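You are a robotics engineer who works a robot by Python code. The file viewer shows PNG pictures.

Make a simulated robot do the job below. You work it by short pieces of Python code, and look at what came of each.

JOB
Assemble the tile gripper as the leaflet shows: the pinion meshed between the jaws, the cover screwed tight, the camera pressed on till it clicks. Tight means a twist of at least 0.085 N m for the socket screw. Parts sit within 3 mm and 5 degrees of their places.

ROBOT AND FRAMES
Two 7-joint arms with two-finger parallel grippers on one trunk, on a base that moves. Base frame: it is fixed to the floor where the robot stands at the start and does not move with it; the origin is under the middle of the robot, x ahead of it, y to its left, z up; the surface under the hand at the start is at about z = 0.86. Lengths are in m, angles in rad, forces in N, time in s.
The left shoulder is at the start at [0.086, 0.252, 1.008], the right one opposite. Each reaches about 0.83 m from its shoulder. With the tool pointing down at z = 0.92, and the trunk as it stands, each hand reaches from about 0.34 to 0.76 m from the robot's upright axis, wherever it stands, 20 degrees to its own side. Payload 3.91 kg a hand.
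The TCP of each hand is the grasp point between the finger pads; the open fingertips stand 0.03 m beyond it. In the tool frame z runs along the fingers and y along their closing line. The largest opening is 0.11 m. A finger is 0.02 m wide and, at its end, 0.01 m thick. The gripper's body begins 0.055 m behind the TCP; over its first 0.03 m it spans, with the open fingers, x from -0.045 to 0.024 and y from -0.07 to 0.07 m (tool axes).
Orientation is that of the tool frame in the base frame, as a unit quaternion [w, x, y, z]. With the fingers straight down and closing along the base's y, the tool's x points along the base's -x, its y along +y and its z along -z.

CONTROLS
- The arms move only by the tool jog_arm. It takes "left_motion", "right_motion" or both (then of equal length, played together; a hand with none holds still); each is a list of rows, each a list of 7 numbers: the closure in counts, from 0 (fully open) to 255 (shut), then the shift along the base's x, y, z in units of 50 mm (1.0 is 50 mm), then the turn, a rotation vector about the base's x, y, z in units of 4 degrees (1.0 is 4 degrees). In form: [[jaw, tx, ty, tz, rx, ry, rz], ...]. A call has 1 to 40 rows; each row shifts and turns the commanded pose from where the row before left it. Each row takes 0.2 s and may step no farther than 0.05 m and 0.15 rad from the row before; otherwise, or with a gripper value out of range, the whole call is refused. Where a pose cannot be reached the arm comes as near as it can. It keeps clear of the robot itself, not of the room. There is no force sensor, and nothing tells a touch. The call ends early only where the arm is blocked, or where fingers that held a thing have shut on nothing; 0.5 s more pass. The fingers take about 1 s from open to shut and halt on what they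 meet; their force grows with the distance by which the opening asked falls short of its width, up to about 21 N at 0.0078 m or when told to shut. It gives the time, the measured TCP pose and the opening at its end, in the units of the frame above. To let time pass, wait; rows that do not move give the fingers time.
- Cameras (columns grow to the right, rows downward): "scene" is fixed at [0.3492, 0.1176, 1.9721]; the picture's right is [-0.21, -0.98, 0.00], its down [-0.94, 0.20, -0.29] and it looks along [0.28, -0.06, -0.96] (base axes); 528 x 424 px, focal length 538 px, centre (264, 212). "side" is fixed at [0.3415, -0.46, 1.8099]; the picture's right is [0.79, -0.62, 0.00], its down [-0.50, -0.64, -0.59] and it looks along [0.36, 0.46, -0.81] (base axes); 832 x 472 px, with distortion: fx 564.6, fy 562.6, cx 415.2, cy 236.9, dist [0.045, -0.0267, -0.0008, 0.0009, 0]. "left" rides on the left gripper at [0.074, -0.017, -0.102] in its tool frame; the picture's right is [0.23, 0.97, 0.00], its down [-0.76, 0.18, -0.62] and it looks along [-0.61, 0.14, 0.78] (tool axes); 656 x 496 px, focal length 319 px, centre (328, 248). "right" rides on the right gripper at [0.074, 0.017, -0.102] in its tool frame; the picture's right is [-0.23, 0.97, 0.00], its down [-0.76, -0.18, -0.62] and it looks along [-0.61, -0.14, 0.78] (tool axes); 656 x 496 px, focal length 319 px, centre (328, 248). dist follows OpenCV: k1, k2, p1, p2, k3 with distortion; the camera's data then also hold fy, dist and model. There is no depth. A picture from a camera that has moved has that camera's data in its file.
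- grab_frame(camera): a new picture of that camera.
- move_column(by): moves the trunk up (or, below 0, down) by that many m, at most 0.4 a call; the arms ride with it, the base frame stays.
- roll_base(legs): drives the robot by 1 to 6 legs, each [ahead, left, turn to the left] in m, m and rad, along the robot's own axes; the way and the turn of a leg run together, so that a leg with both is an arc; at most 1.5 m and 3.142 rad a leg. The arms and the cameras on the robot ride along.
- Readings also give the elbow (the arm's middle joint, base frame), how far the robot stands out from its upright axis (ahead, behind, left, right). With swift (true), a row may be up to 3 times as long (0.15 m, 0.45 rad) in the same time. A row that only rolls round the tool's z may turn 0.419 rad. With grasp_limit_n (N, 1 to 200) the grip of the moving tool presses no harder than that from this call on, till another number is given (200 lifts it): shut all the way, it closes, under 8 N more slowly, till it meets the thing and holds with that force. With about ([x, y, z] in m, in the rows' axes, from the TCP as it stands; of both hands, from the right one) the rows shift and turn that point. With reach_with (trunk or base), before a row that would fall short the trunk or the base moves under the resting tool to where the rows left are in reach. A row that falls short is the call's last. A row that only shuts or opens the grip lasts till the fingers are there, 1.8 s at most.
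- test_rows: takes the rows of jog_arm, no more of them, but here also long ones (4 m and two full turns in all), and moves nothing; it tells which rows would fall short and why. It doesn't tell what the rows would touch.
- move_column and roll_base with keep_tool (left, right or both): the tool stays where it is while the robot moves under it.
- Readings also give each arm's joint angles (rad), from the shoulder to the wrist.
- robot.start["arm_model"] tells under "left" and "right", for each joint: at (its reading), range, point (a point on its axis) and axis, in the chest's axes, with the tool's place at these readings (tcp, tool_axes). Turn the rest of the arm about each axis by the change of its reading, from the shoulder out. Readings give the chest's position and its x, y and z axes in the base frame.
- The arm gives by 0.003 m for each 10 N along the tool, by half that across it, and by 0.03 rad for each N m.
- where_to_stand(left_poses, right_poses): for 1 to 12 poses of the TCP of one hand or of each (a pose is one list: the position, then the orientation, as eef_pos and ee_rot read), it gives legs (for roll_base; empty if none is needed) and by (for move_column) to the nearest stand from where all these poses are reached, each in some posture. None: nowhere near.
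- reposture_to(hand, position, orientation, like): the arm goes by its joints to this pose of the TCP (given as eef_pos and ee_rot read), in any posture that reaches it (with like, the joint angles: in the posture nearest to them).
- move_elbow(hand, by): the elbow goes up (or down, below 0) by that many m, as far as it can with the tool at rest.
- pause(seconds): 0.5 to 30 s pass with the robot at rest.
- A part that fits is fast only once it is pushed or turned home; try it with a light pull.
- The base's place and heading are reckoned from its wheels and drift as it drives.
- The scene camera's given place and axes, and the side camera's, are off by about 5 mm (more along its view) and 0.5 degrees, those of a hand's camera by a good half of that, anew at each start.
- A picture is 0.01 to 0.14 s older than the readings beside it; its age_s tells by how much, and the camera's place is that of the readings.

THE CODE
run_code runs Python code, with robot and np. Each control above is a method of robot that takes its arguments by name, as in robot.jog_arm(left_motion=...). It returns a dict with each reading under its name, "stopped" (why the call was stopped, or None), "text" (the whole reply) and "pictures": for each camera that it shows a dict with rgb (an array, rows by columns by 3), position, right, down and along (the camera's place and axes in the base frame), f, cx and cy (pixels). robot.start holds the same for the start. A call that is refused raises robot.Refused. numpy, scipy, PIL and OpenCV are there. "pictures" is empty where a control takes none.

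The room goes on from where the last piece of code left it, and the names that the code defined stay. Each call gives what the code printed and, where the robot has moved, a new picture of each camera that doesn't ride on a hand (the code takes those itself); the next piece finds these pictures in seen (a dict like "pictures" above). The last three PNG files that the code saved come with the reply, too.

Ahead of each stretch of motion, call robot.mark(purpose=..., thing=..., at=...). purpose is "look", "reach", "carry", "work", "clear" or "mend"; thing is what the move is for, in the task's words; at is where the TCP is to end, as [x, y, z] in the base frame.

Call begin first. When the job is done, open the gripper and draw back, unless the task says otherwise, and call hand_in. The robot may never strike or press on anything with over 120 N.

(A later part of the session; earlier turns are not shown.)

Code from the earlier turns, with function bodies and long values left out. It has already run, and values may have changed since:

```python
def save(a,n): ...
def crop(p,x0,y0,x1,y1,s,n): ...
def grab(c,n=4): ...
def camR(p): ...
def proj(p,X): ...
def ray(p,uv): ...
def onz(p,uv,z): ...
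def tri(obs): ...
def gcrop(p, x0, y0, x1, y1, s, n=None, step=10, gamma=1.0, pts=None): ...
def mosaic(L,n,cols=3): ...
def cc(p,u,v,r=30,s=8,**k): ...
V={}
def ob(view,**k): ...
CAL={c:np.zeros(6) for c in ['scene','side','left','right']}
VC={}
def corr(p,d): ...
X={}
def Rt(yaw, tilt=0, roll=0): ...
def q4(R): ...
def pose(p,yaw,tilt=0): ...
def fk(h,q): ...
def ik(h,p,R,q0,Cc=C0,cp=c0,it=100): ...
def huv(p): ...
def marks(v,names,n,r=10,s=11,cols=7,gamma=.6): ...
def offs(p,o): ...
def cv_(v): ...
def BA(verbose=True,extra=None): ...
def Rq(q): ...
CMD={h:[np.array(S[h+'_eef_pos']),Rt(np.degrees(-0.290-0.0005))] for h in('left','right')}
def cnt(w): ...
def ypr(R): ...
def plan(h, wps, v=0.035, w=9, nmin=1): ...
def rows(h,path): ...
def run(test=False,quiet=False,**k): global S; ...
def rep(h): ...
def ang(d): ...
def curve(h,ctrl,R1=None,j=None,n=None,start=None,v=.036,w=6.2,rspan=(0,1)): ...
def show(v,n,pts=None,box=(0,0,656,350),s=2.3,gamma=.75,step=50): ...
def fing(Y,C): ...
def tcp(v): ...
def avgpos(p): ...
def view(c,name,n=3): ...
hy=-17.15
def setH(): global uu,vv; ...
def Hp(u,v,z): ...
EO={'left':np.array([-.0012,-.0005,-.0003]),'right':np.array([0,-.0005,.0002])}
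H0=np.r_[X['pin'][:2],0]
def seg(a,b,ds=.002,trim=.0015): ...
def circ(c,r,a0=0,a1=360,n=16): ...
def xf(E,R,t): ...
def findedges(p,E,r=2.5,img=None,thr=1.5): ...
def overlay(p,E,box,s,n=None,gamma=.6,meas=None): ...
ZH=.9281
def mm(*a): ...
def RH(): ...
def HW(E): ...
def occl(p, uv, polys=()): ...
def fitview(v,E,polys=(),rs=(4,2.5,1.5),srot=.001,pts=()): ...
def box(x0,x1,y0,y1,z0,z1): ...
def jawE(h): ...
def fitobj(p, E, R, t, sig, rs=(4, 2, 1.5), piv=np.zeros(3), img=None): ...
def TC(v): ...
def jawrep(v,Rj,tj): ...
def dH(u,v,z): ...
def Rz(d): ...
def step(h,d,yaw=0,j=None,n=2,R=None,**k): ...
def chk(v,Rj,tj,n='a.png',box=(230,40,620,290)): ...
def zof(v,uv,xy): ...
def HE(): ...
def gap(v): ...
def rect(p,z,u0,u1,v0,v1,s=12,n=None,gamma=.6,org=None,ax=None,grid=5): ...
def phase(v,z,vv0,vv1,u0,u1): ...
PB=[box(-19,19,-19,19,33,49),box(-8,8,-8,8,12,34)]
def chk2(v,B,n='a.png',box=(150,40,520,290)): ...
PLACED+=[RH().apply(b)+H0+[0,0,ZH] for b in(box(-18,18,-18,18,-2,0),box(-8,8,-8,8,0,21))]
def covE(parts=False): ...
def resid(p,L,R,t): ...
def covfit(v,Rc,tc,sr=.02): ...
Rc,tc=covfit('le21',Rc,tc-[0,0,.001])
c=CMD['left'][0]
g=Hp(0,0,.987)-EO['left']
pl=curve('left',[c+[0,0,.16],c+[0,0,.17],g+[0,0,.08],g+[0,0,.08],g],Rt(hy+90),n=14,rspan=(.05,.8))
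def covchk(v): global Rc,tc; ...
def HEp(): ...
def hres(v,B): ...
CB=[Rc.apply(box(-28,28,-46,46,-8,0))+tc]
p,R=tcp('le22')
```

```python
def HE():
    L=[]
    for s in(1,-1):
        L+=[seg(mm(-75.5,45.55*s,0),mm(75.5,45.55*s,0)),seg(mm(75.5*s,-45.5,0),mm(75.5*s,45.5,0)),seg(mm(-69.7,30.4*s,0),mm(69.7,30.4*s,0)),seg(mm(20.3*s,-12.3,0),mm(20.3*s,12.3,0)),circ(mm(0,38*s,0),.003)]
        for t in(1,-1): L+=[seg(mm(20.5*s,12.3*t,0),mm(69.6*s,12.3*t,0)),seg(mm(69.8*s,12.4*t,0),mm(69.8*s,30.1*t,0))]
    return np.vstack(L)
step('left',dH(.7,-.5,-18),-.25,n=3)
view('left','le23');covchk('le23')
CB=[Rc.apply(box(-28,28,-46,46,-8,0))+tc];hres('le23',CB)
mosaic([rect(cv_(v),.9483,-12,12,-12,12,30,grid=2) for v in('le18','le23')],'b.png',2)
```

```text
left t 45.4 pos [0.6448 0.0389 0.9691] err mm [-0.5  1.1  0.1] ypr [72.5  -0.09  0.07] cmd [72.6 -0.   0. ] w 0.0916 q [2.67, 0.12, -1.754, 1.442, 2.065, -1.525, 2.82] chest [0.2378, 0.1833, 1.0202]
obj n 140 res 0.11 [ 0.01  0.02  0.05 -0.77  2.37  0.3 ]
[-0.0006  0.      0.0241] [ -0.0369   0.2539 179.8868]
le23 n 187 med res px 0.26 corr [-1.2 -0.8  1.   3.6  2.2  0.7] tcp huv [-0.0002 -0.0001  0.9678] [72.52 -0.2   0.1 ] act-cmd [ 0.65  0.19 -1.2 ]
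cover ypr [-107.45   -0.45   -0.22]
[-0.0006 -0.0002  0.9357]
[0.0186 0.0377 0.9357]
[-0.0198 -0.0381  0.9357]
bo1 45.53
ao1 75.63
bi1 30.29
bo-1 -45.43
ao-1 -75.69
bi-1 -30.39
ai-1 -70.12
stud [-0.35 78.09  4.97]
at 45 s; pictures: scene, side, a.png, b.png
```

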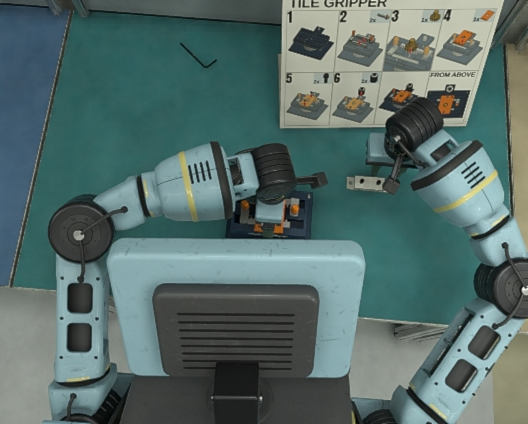

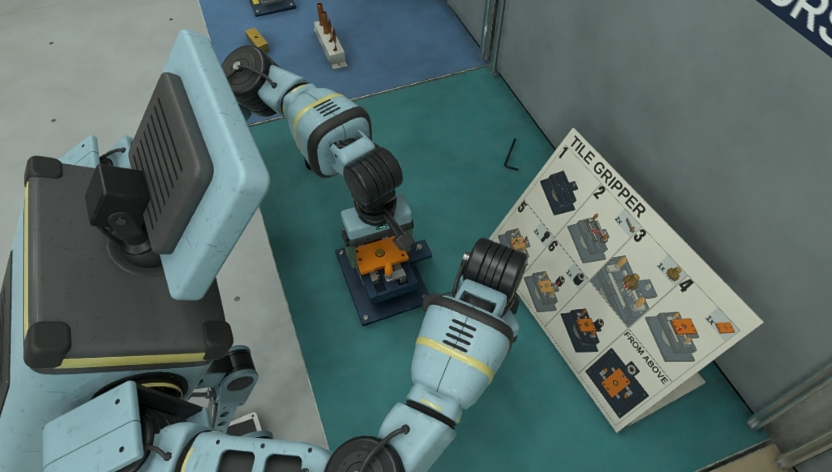

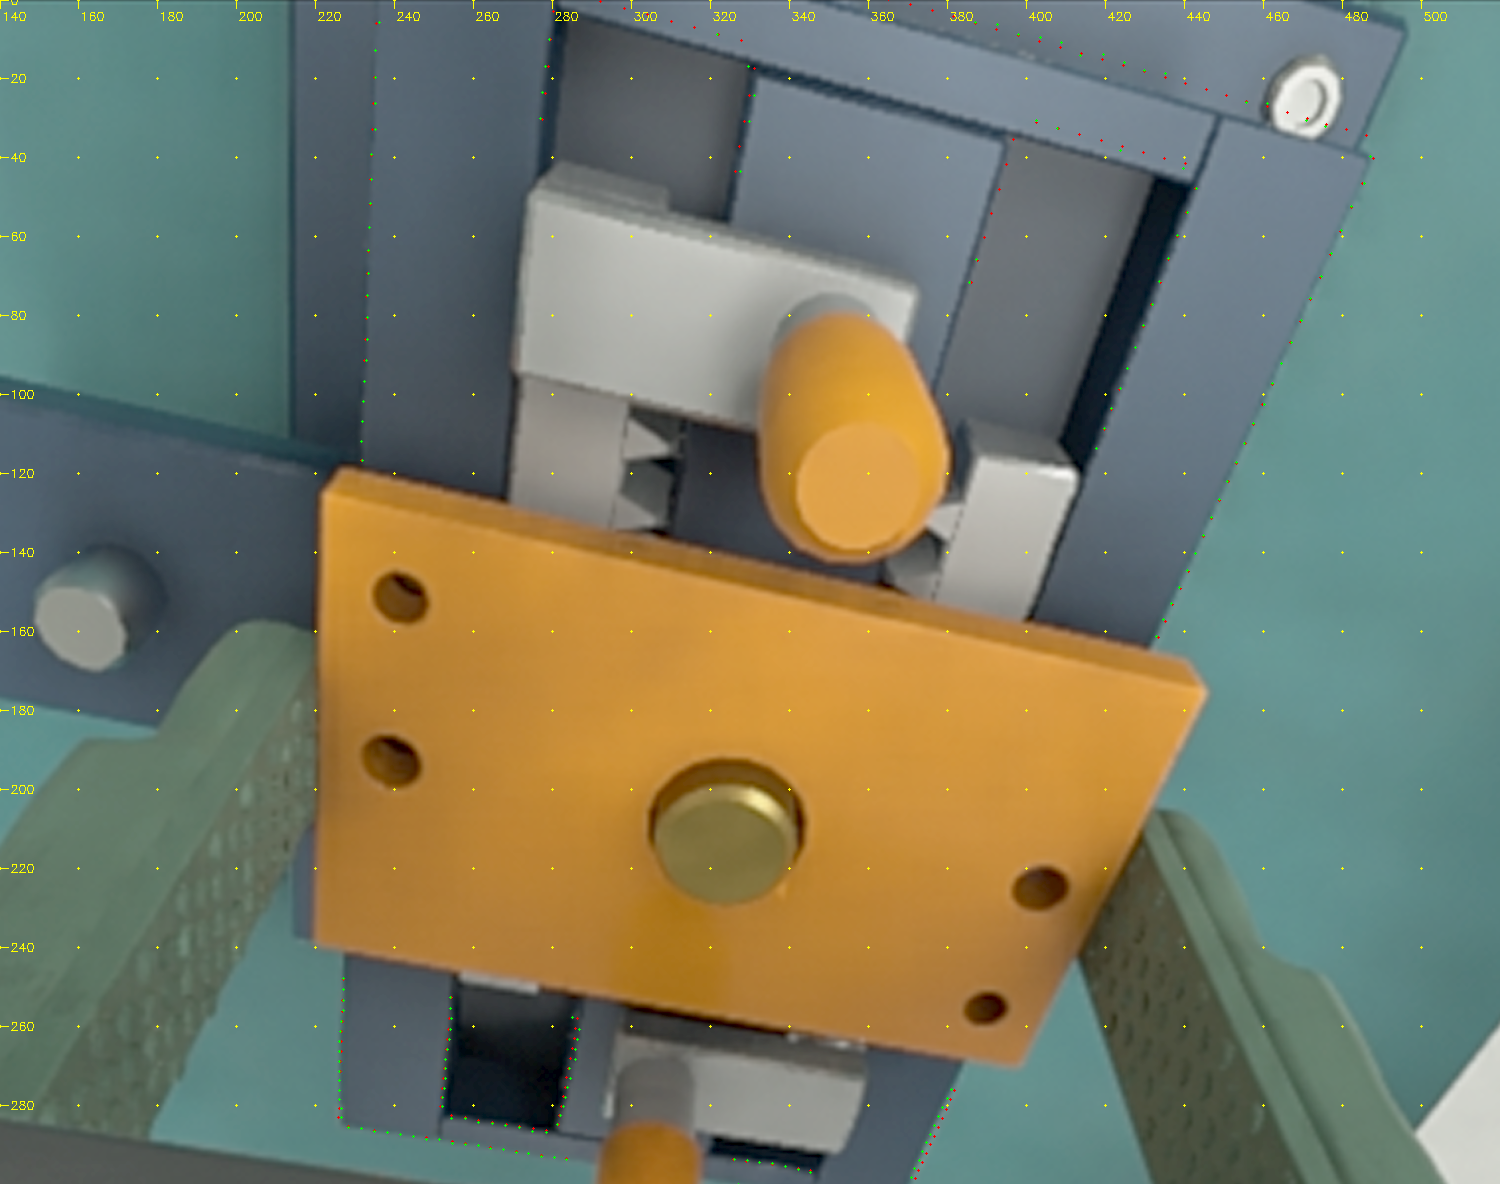

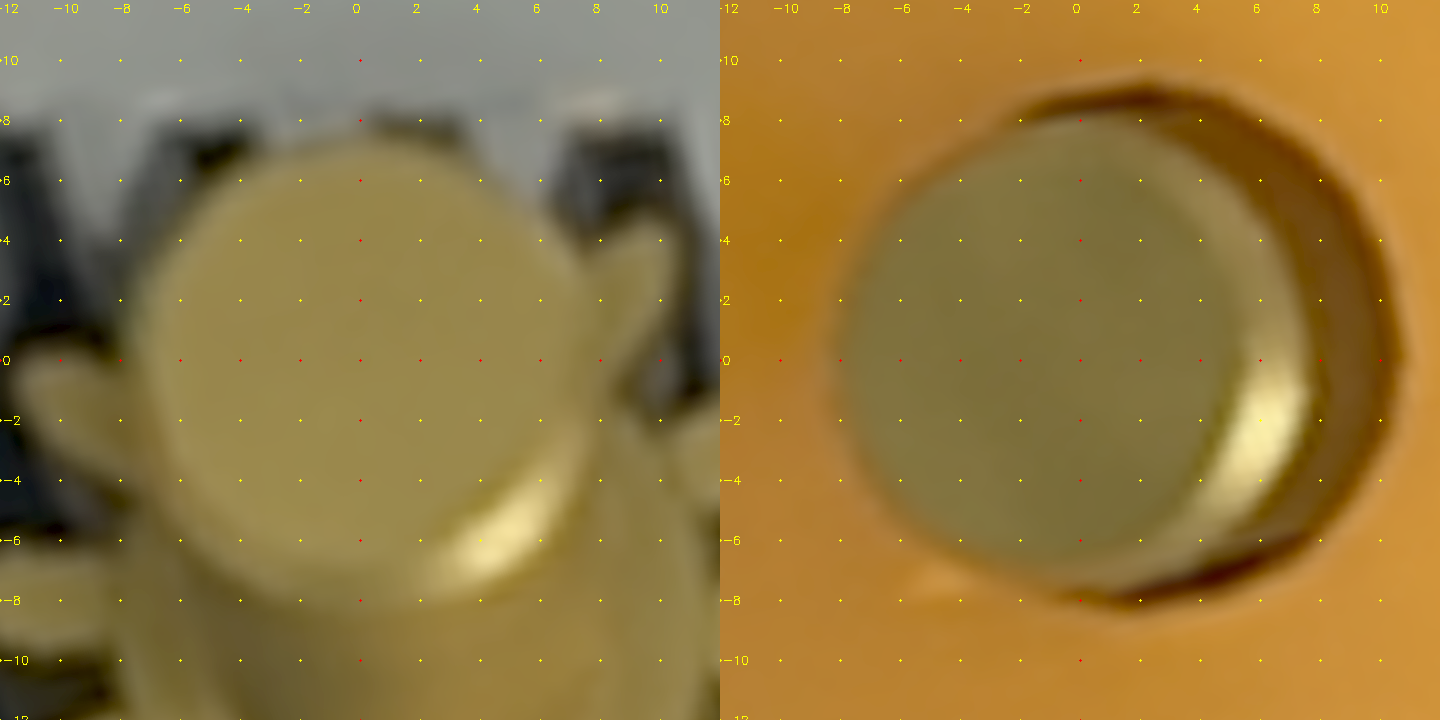

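```python
def covrep(v):
    p,R=tcp(v);print('cover ypr',np.round((R*Rc).as_euler('ZYX',degrees=True),2))
    for q in(mm(0,0,-8),mm(19,38,-8),mm(-19,-38,-8)): print(huv(R.apply(Rc.apply(q)+tc)+p))
def covchk(v,init=None,srot=.004):
    VC[v]=np.array([-.7,-2,-.7,-6.6,.3,-2.5])/1e3 if init is None else init
    E,m=fitview(v,HW(HE()),[proj(TC(v),b) for b in CB]+[proj(cv_(v),b) for b in PLACED],rs=(6,4,2.5,1.5),srot=srot)
    overlay(cv_(v),E,(140,0,520,300),3.9,'a.png',meas=m);covrep(v)
for v in('le22','le23'): covchk(v);hres(v,CB)
mosaic([rect(cv_(v),.9483,-12,12,-12,12,30,grid=2) for v in('le18','le23')],'b.png',2)
for v,B in(('le18',[]),('le13',PB),('le17',PB)):
    o=VC[v].copy();fitview(v,HW(HE()),[proj(TC(v),b) for b in B]+[proj(cv_(v),b) for b in PLACED],srot=.01);VC[v]=o
```

```text
le22 n 175 med res px 0.26 corr [-1.  -1.5 -0.5 -4.5  1.8 -2.4] tcp huv [-0.0001  0.0006  0.9861] [73.18  0.23  0.19] act-cmd [ 0.6  -0.63 -0.87]
cover ypr [-106.78   -0.03   -0.31]
[-0.0007  0.0005  0.9541]
[0.018  0.0386 0.9539]
[-0.0195 -0.0377  0.9543]
bo1 45.58
ao1 75.23
bi1 30.47
ai1 70.04
bo-1 -45.65
ao-1 -75.51
bi-1 -30.31
ai-1 -69.78
stud [-0.52 78.08  5.09]
le23 n 208 med res px 0.26 corr [-1.  -2.7 -0.6 -4.1  3.6 -0.1] tcp huv [0.0016 0.     0.9684] [72.6   0.22  0.24] act-cmd [ 0.23 -1.47 -0.6 ]
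cover ypr [-107.36   -0.03   -0.35]
[ 0.0009 -0.0002  0.9363]
[0.02   0.0378 0.9361]
[-0.0182 -0.0381  0.9366]
bo1 45.61
ao1 75.29
bi1 30.35
bo-1 -45.57
ao-1 -75.55
bi-1 -30.39
ai-1 -69.86
stud [-0.55 78.04  5.1 ]
le18 n 259 med res px 0.25 corr [ 1.1 -0.3  1.2 -2.2 -2.7 -3. ] tcp huv [-0.0002  0.0003  1.0159] [-17.75   0.23  -0.16] act-cmd [-0.16 -0.24 -0.59]
le13 n 226 med res px 0.25 corr [ 0.4 -0.3  0.5  0.5 -5.1 -2.7] tcp huv [-0.0016  0.      0.9834] [-17.27  -0.07  -0.27] act-cmd [ 0.3   0.91 -0.56]
le17 n 216 med res px 0.29 corr [ 0.8 -0.1  0.5 -2.8 -2.3 -3.2] tcp huv [-0.0001  0.0007  0.9611] [-17.76   0.2   -0.12] act-cmd [ 0.25 -0.42 -0.39]
at 45 s; pictures: a.png, b.png
```

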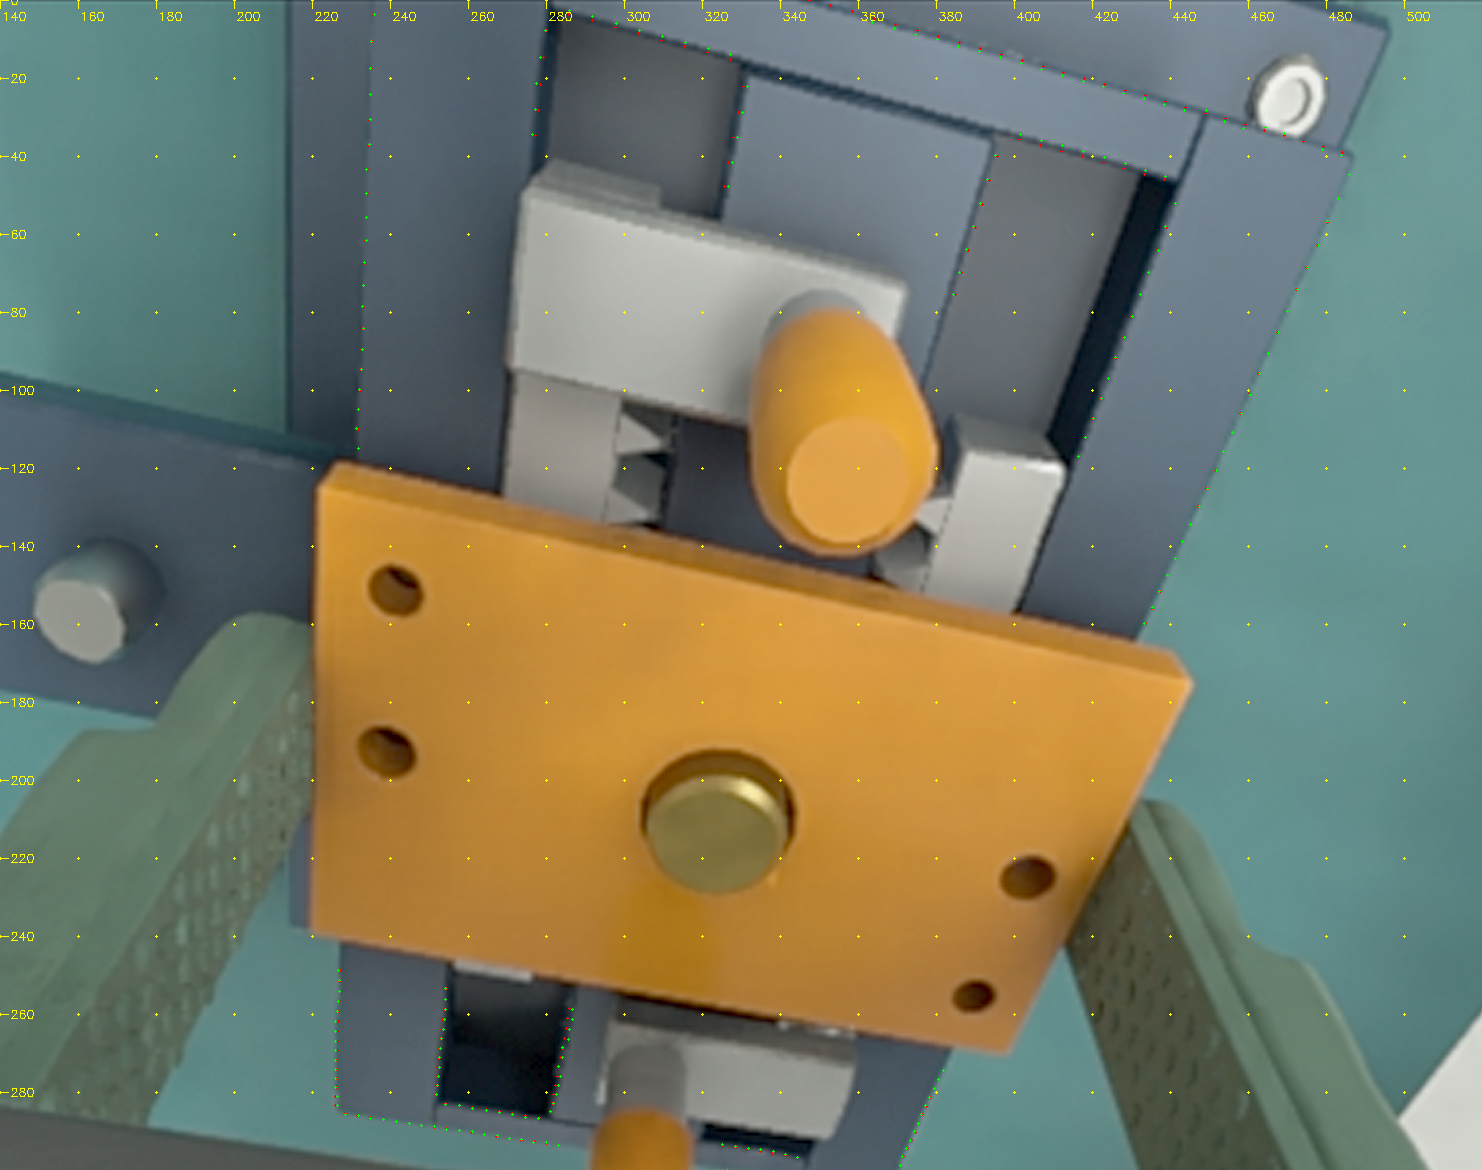

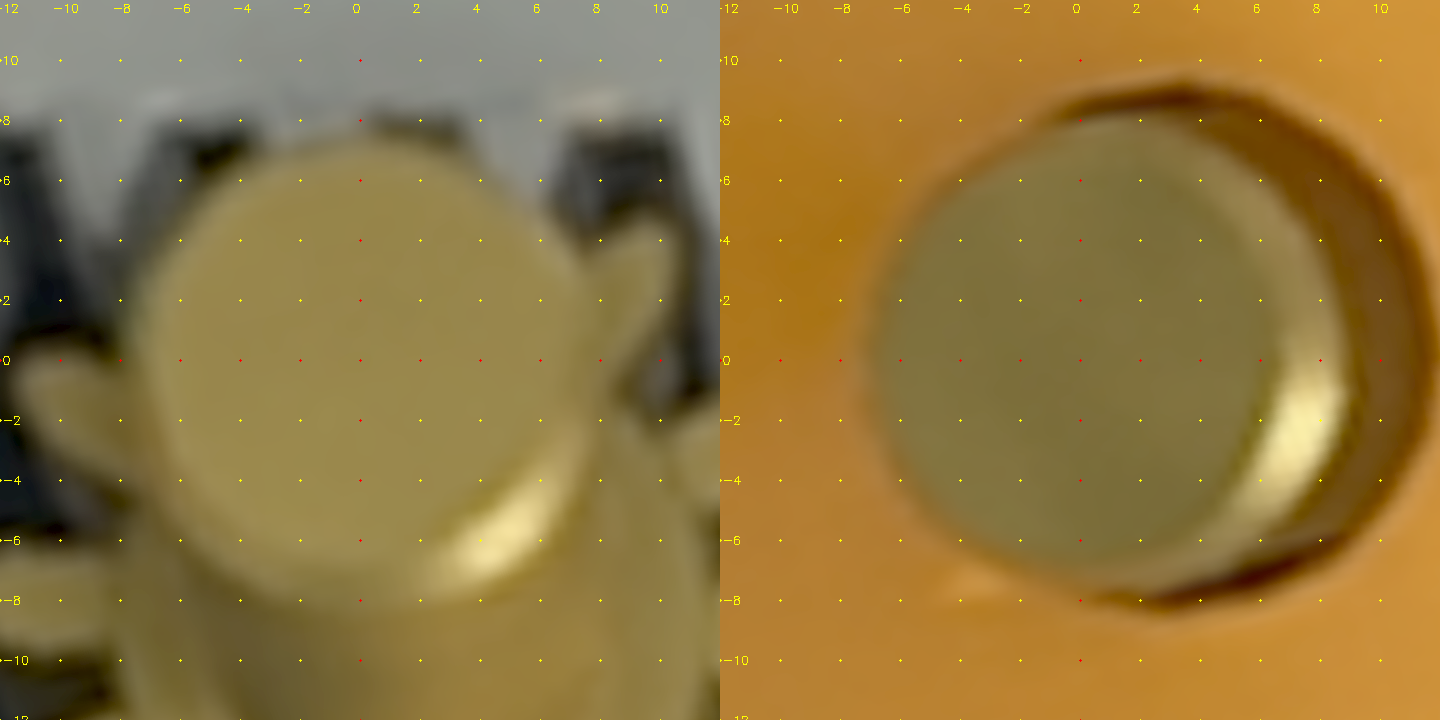

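```python
c=CMD['left'][0];R1=Rz(.28)*CMD['left'][1]
run(left=plan('left',[(c+dH(-.9,.2,-.8),R1,None,1),(c+dH(-.9,.2,-5),R1,None,3)]))
view('left','le24');Rc,tc=covfit('le24',Rc,tc);covchk('le24')
```

```text
left t 46.5 pos [0.6452 0.038  0.9637] err mm [-0.6 -0.6 -0.3] ypr [72.91 -0.    0.  ] cmd [72.88 -0.    0.  ] w 0.0916 q [2.663, 0.126, -1.758, 1.456, 2.056, -1.515, 2.834] chest [0.238, 0.1831, 1.0201]
obj n 144 res 0.11 [ 0.02 -0.   -0.03 -0.6  -0.65  0.15]
[-0.0006  0.      0.0241] [ -0.0458   0.2911 179.8527]
le24 n 173 med res px 0.31 corr [-1.1 -2.  -0.1 -4.6  4.5  0.8] tcp huv [ 0.0004 -0.      0.9632] [73.08  0.28  0.26] act-cmd [ 0.1  -1.17 -0.83]
cover ypr [-106.87   -0.01   -0.41]
[-0.0003 -0.0002  0.9311]
[0.0186 0.0379 0.9308]
[-0.0191 -0.0383  0.9313]
at 47 s; pictures: scene, side, a.png
```

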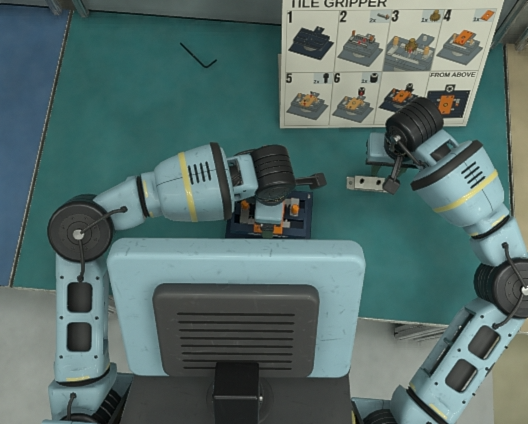

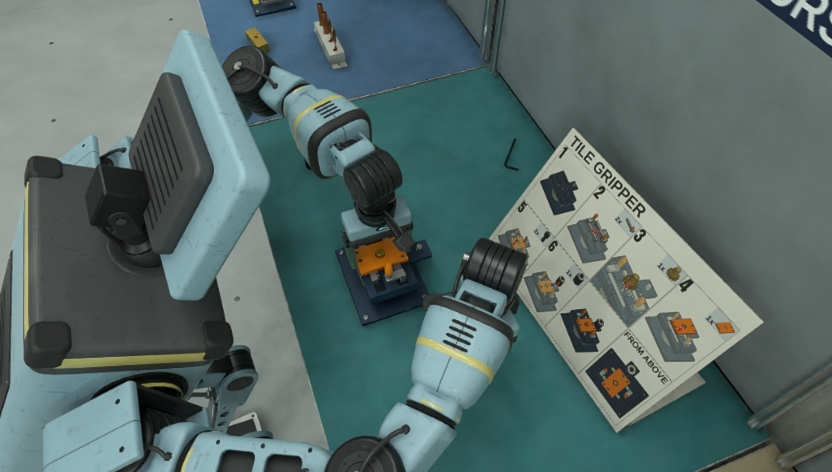

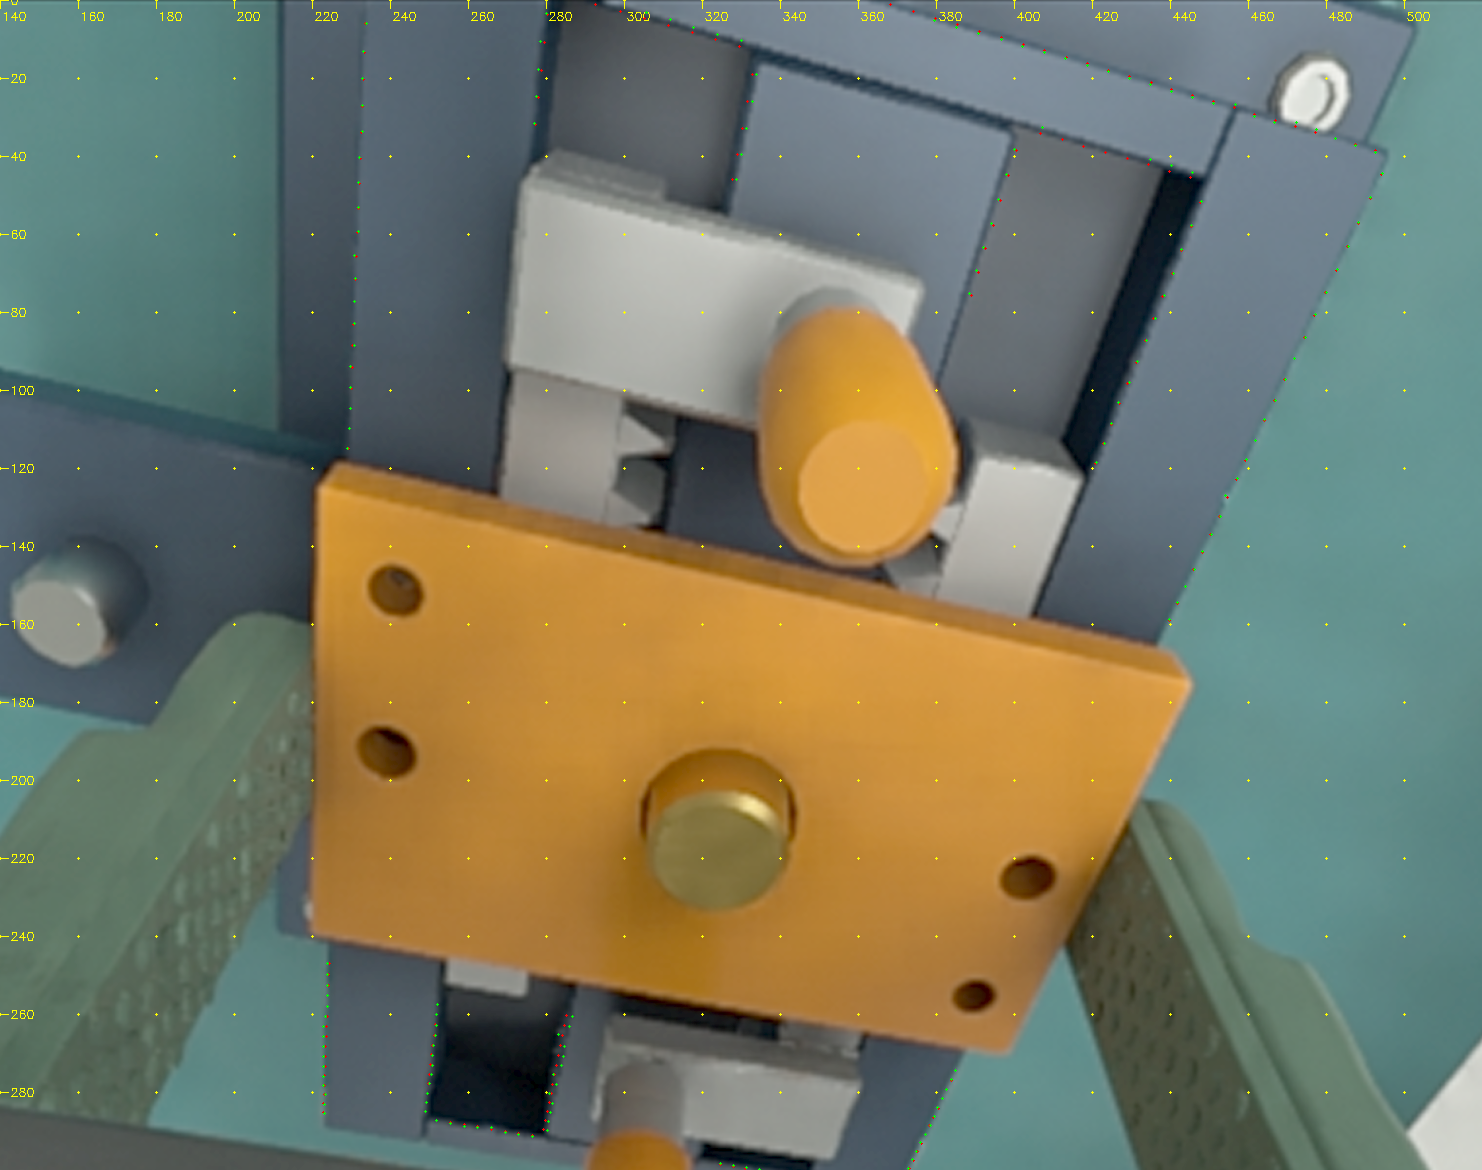

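```python
step('left',dH(.1,.1,-4.5),-.1,n=2)
view('left','le25');Rc,tc=covfit('le25',Rc,tc);covchk('le25')
```

```text
left t 47.2 pos [0.6449 0.0382 0.9593] err mm [-1.  -0.2 -0.2] ypr [72.91 -0.07 -0.09] cmd [72.78 -0.    0.  ] w 0.0916 q [2.658, 0.126, -1.761, 1.461, 2.049, -1.51, 2.838] chest [0.2377, 0.1832, 1.0202]
obj n 146 res 0.19 [ 0.03 -0.02  0.02  2.75 -0.21 -1.01]
[-0.0005  0.0001  0.0241] [   0.0119    0.3033 -179.9893]
le25 n 157 med res px 0.33 corr [-1.6 -1.  -0.7 -3.6  3.5  0.2] tcp huv [ 0.0002 -0.0001  0.9596] [73.08  0.13  0.17] act-cmd [ 0.05 -0.83  0.12]
cover ypr [-106.93   -0.17   -0.16]
[-0.0004 -0.0002  0.9275]
[0.0185 0.0379 0.9275]
[-0.0192 -0.0383  0.9276]
at 47 s; pictures: scene, side, a.png
```

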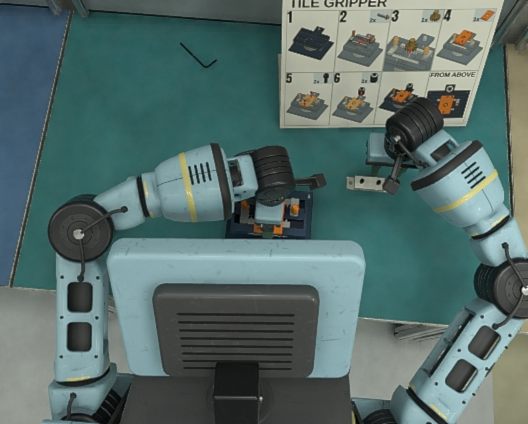

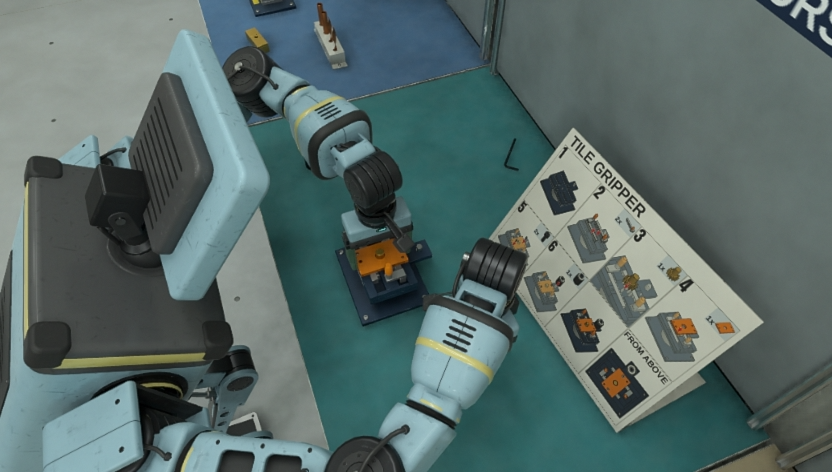

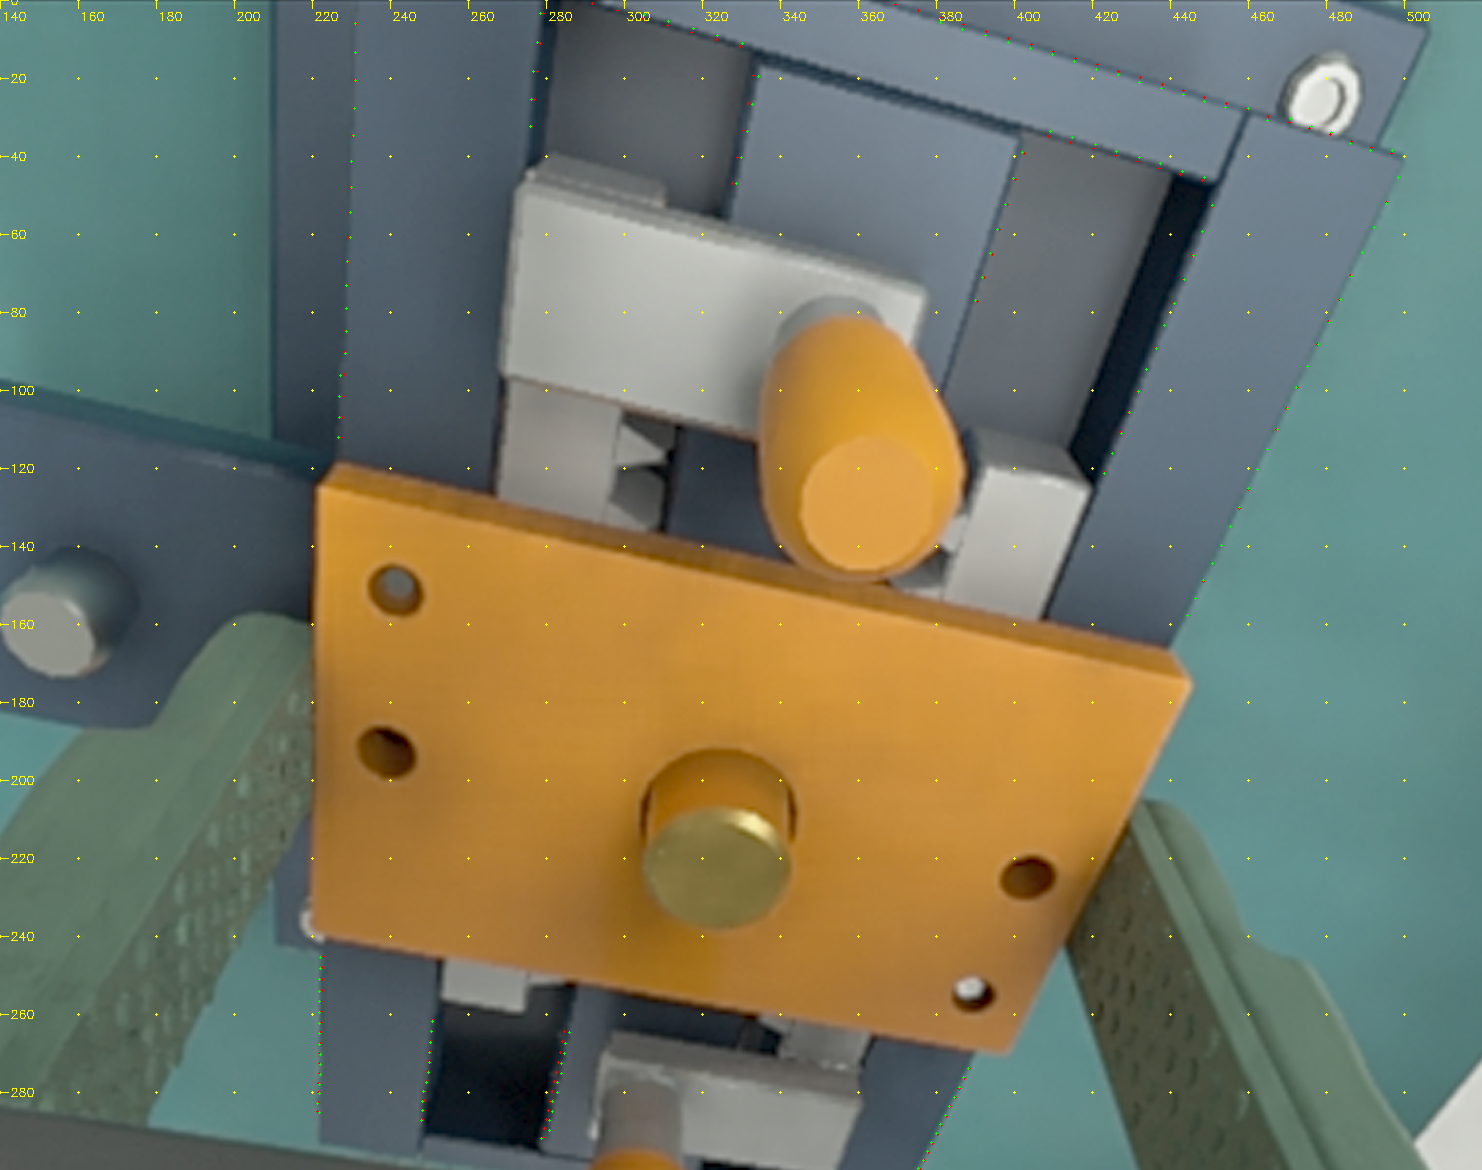

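```python
c=CMD['left'][0];g=np.r_[X['camT'][:2],.975]-EO['left']
robot.mark(purpose='clear',thing='cover',at=g.tolist())
pl=plan('left',[(c+[0,0,.001],None,cnt(.104),1),(None,None,None,1)])
q=curve('left',[c+[0,0,.11],c+[0,0,.11],g+[0,0,.08],g],Rt(hy),start=pl[-1],n=17,rspan=(.14,1))
pl+=[(a,b,cnt(.104) if i<8 else cnt(.06)) for i,(a,b,j) in enumerate(q)]
print([(huv(a[0]).tolist(),float(ypr(a[1])[0])) for a in pl])
run(left=pl);view('left','le26');show('le26','a.png',[X['camT']])
# screw geometry
ob('ri2',hA=(512.7,155.2),hB=(540.7,174.2),hC=(473.3,237.5));ob('le5',hB=(153.8,223.3))
mosaic([cc(V['ri9'],400,125,35,7),cc(V['ri9'],320,145,35,7),cc(V['ri3'],580,220,35,7,gamma=.5),cc(V['le5'],140,207,35,7,gamma=.5),cc(V['le5'],80,195,35,7,gamma=.5),cc(V['ri5'],105,285,35,7,gamma=.5)],'b.png')
```

```text
[([-0.0006, -0.0003, 0.9605], 72.78), ([-0.0006, -0.0003, 0.9605], 72.78), ([-0.0006, -0.0004, 0.9733], 72.78), ([-0.0012, -0.0004, 0.9908], 72.78), ([-0.0046, -0.0009, 1.0121], 72.78), ([-0.0172, -0.0027, 1.0334], 68.79), ([-0.0415, -0.0061, 1.0464], 62.03), ([-0.0709, -0.0103, 1.0519], 54.73), ([-0.1024, -0.0147, 1.0532], 47.04), ([-0.1348, -0.0193, 1.052], 39.13), ([-0.1674, -0.0239, 1.0489], 31.14), ([-0.1995, -0.0284, 1.0442], 23.23), ([-0.2304, -0.0328, 1.0382], 15.54), ([-0.2594, -0.0369, 1.031], 8.24), ([-0.2858, -0.0406, 1.0223], 1.48), ([-0.3086, -0.0438, 1.0123], -4.6), ([-0.3265, -0.0463, 1.0005], -9.83), ([-0.3377, -0.0479, 0.9872], -14.06), ([-0.3409, -0.0484, 0.975], -17.15)]
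left t 51.5 pos [0.6987 0.3777 0.9761] err mm [-1.6 -0.   1.1] ypr [-17.02   0.24  -0.08] cmd [-17.15  -0.     0.  ] w 0.0601 q [2.578, 1.093, -1.552, 1.96, 1.881, -1.834, 0.902] chest [0.2381, 0.1826, 1.0171]
at 52 s; pictures: scene, side, a.png, b.png
```

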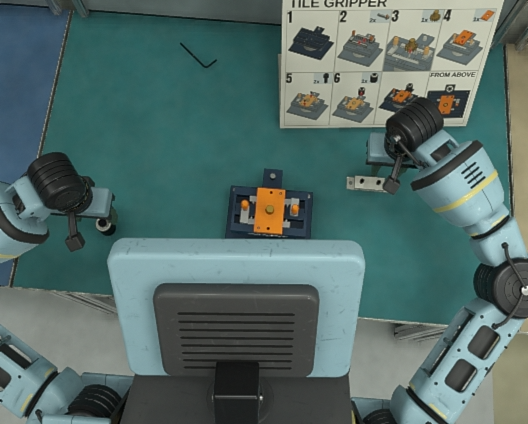

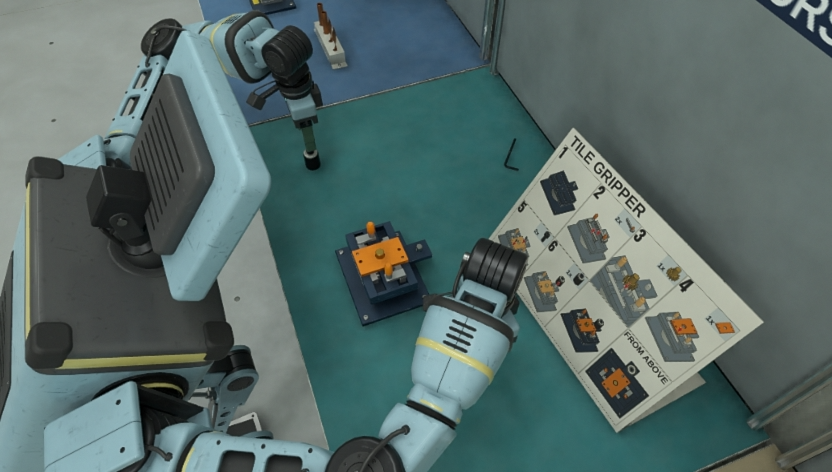

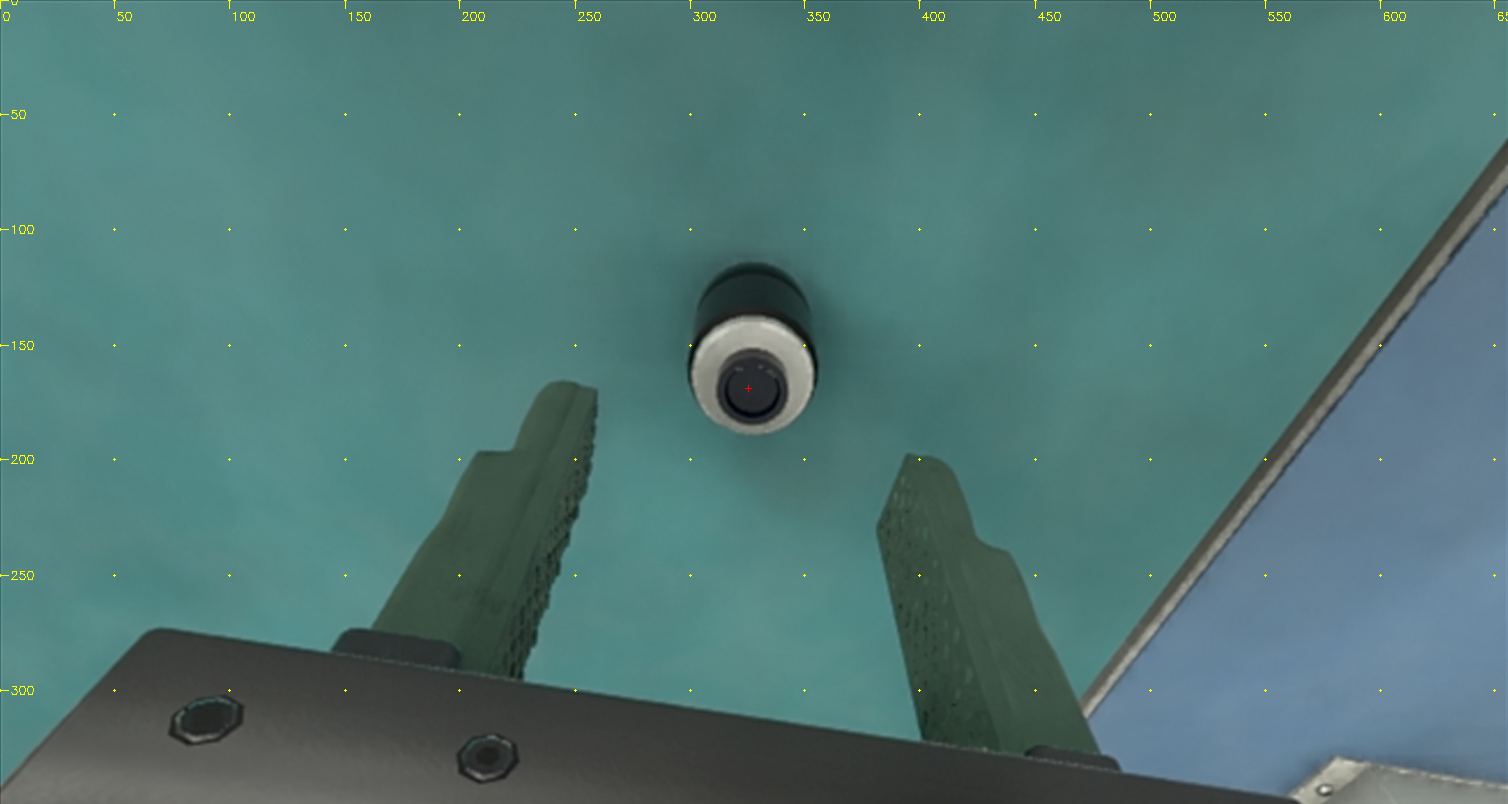

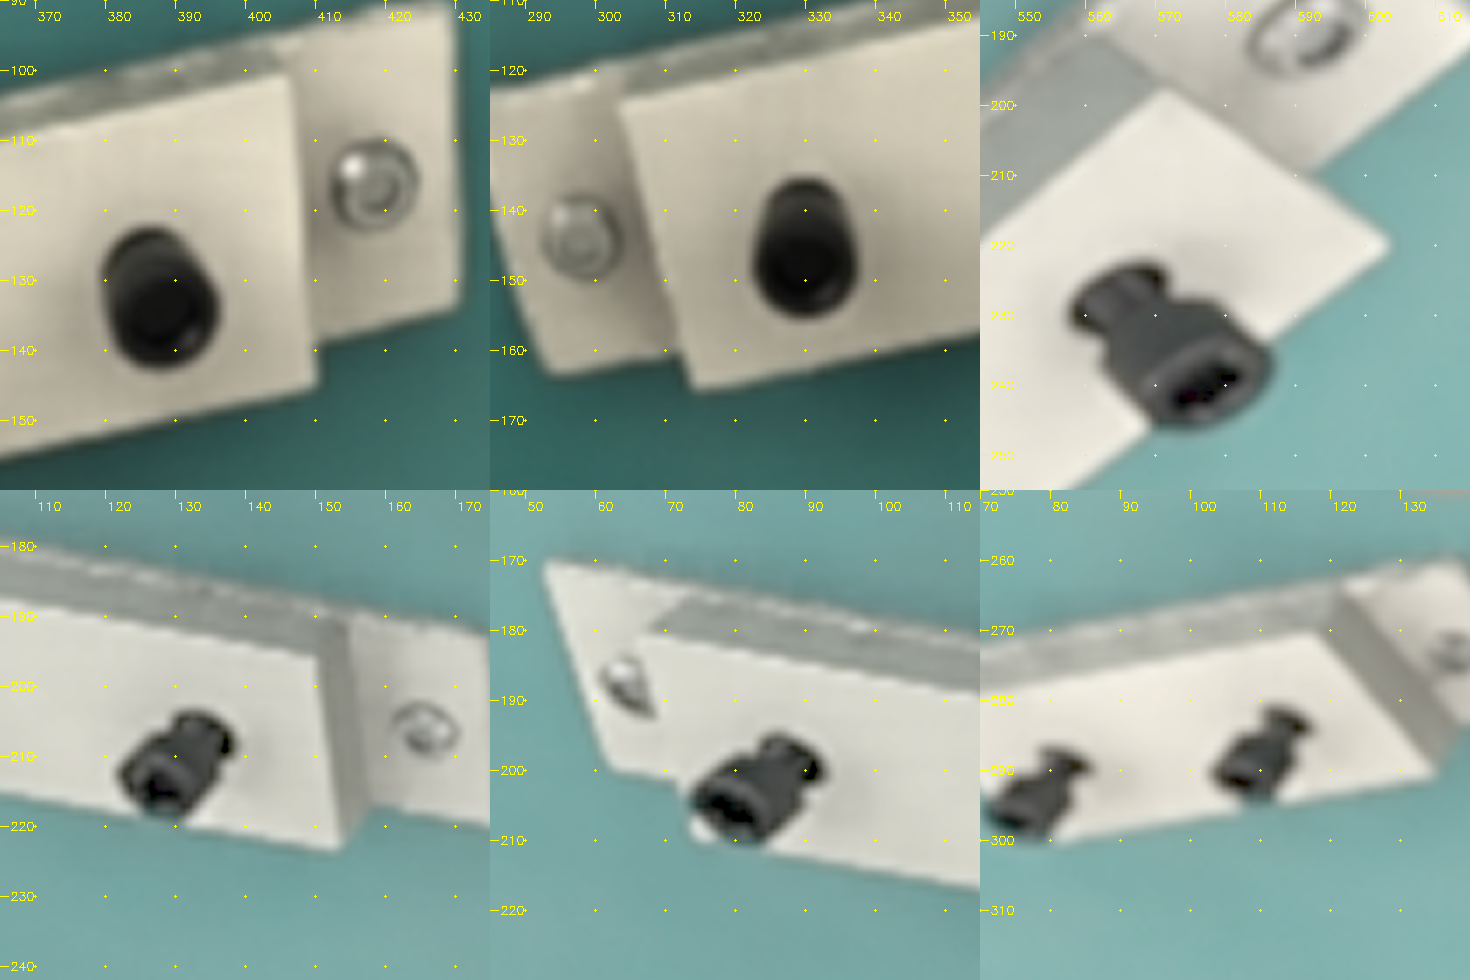

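```python
ob('ri9',hA=(406.3,100.4),hB=(410.4,145.3),hC=(313.5,166.3),hD=(303,124.4))
ob('ri3',hA=(571.6,197.2),hB=(603.8,220.2));ob('le5',hA=(150.2,196),hB=(153.7,223.5))
vc5=VC['le5'].copy();CALo={k:v.copy() for k,v in CAL.items()};BA(False,fing)
print({c:np.round((CAL[c]-CALo[c])*1e3,2) for c in CAL})
for n in['hA','hB','hC','hD','s1','s2','hN']:print(n,X[n],huv(X[n]))
zh=np.mean([X[n][2] for n in['hA','hB','hC','hD']])
def screwE(c,rh=.00425,hh=.005,zh=zh):
    return np.vstack([circ(c,rh-.0003,n=30),circ(c-[0,0,hh],rh,n=30),circ([c[0],c[1],zh],.003,n=24)])
mosaic([overlay(cv_(v),screwE(X[n]),tuple(np.r_[np.round(proj(cv_(v),X[n]-[0,0,.004]))-18,np.round(proj(cv_(v),X[n]-[0,0,.004]))+18]),13,gamma=.5) for v,n in(('ri3','s1'),('ri2','s1'),('ri2','s2'),('le5','s1'),('le5','s2'),('ri9','s2'))],'a.png')
print(tcp('ri9')[0],CMD['right'][0])
```

```text
{'scene': array([ 0.05,  0.06,  0.01,  0.09, -0.02, -0.07]), 'side': array([ 0.01, -0.05, -0.07, -0.04,  0.03, -0.09]), 'left': array([ 0.03, -0.02, -0.01, -0.17, -0.15, -0.1 ]), 'right': array([ 0.01, -0.02,  0.01, -0.09, -0.07, -0.01])}
hA [ 0.6758 -0.1574  0.8719] [0.1777 0.0861 0.8719]
hB [ 0.7024 -0.1654  0.8726] [0.1775 0.1138 0.8726]
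hC [ 0.683  -0.2268  0.8737] [0.242  0.1134 0.8737]
Traceback (most recent call last):
  File "code56", line 6, in <module>
    for n in['hA','hB','hC','hD','s1','s2','hN']:print(n,X[n],huv(X[n]))
                                                         ~^^^
KeyError: 'hD'
at 52 s; pictures: none, as the robot has not moved
```

```python
for n in['s1','s2','hN']:print(n,X[n],huv(X[n]))
zh=.8725
def screwE(c,rh=.00425,hh=.005,zh=zh):
    return np.vstack([circ(c,rh-.0003,n=30),circ(c-[0,0,hh],rh,n=30),circ([c[0],c[1],zh],.003,n=24)])
mosaic([overlay(cv_(v),screwE(X[n]),tuple(np.r_[np.round(proj(cv_(v),X[n]-[0,0,.004]))-18,np.round(proj(cv_(v),X[n]-[0,0,.004]))+18]),13,gamma=.5) for v,n in(('ri3','s1'),('ri2','s1'),('ri2','s2'),('le5','s1'),('le5','s2'),('ri9','s2'))],'a.png')
print(tcp('ri9')[0],CMD['right'][0])
```

```text
s1 [ 0.6848 -0.1747  0.8839] [0.1916 0.0997 0.8839]
s2 [ 0.6742 -0.209   0.8839] [0.2275 0.0997 0.8839]
hN [0.6097 0.0488 0.9279] [ 0.0002 -0.038   0.9279]
[ 0.6729 -0.209   0.9768] [ 0.6742 -0.209   0.975 ]
at 52 s; pictures: a.png
```

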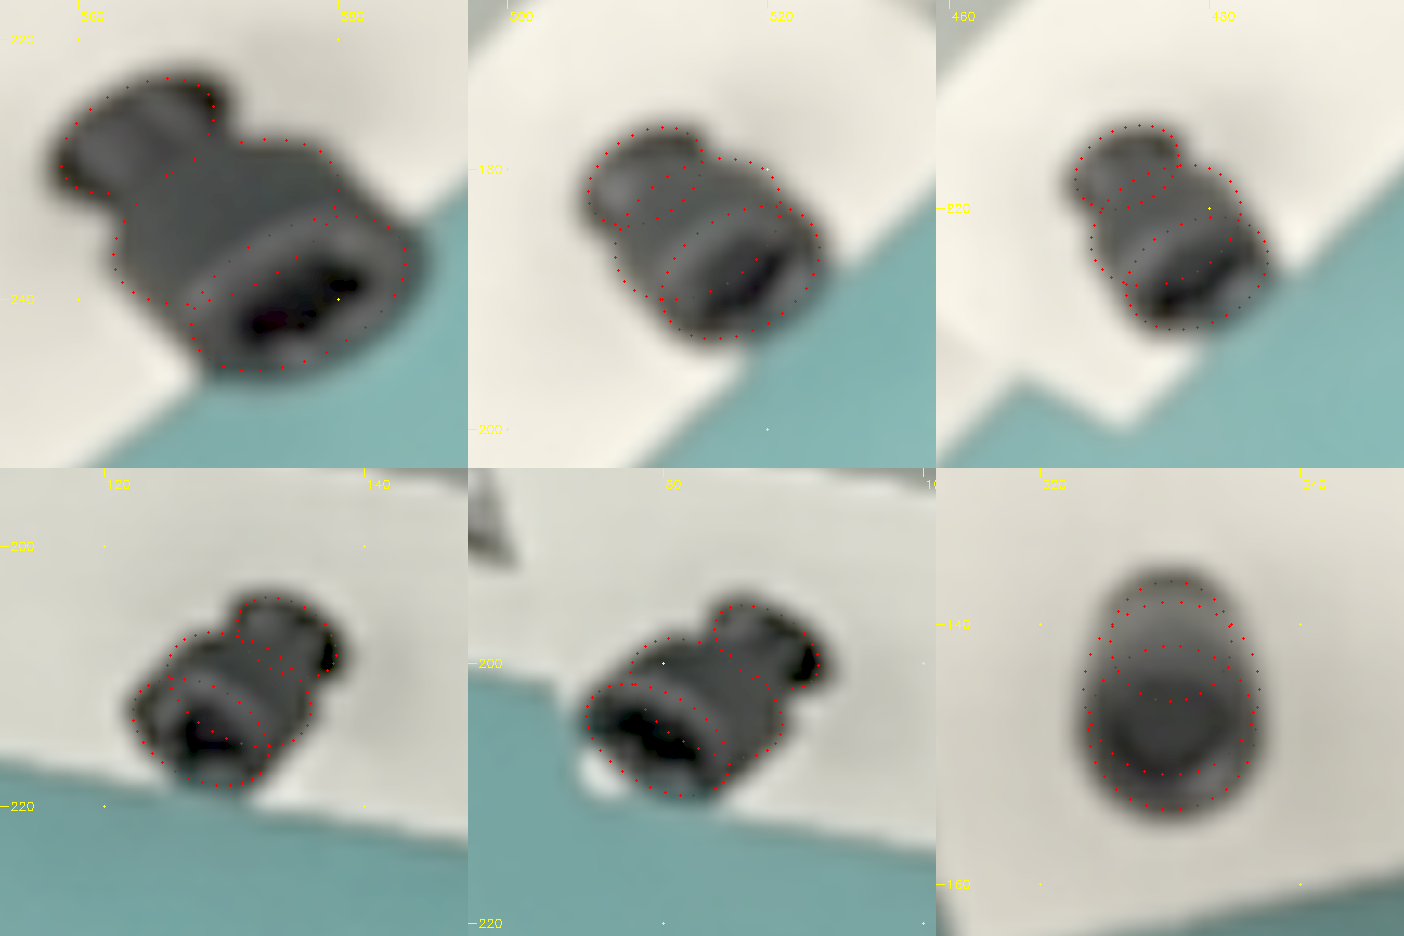

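```python
g=np.r_[X['s2'][:2],.9095]
robot.mark(purpose='reach',thing='socket screw',at=g.tolist())
run(right=curve('right',[g-np.array([-.0006,-.0003,.001])],None,cnt(.02),n=4))
view('right','ri10');show('ri10','a.png',[X[n] for n in('hA','hB','hC','hb1','hb2','s1','s2')],box=(250,130,480,260),s=6.5,step=10)
```

```text
right t 52.8 pos [ 0.6745 -0.2096  0.9084] err mm [-0.3 -0.9 -0.1] ypr [-17.25   0.11   0.02] cmd [-17.15  -0.     0.  ] w 0.0203 q [2.398, 0.681, -1.63, 1.44, -1.421, 1.667, -2.37] chest [0.2378, 0.1822, 1.0196]
at 53 s; pictures: scene, side, a.png
```

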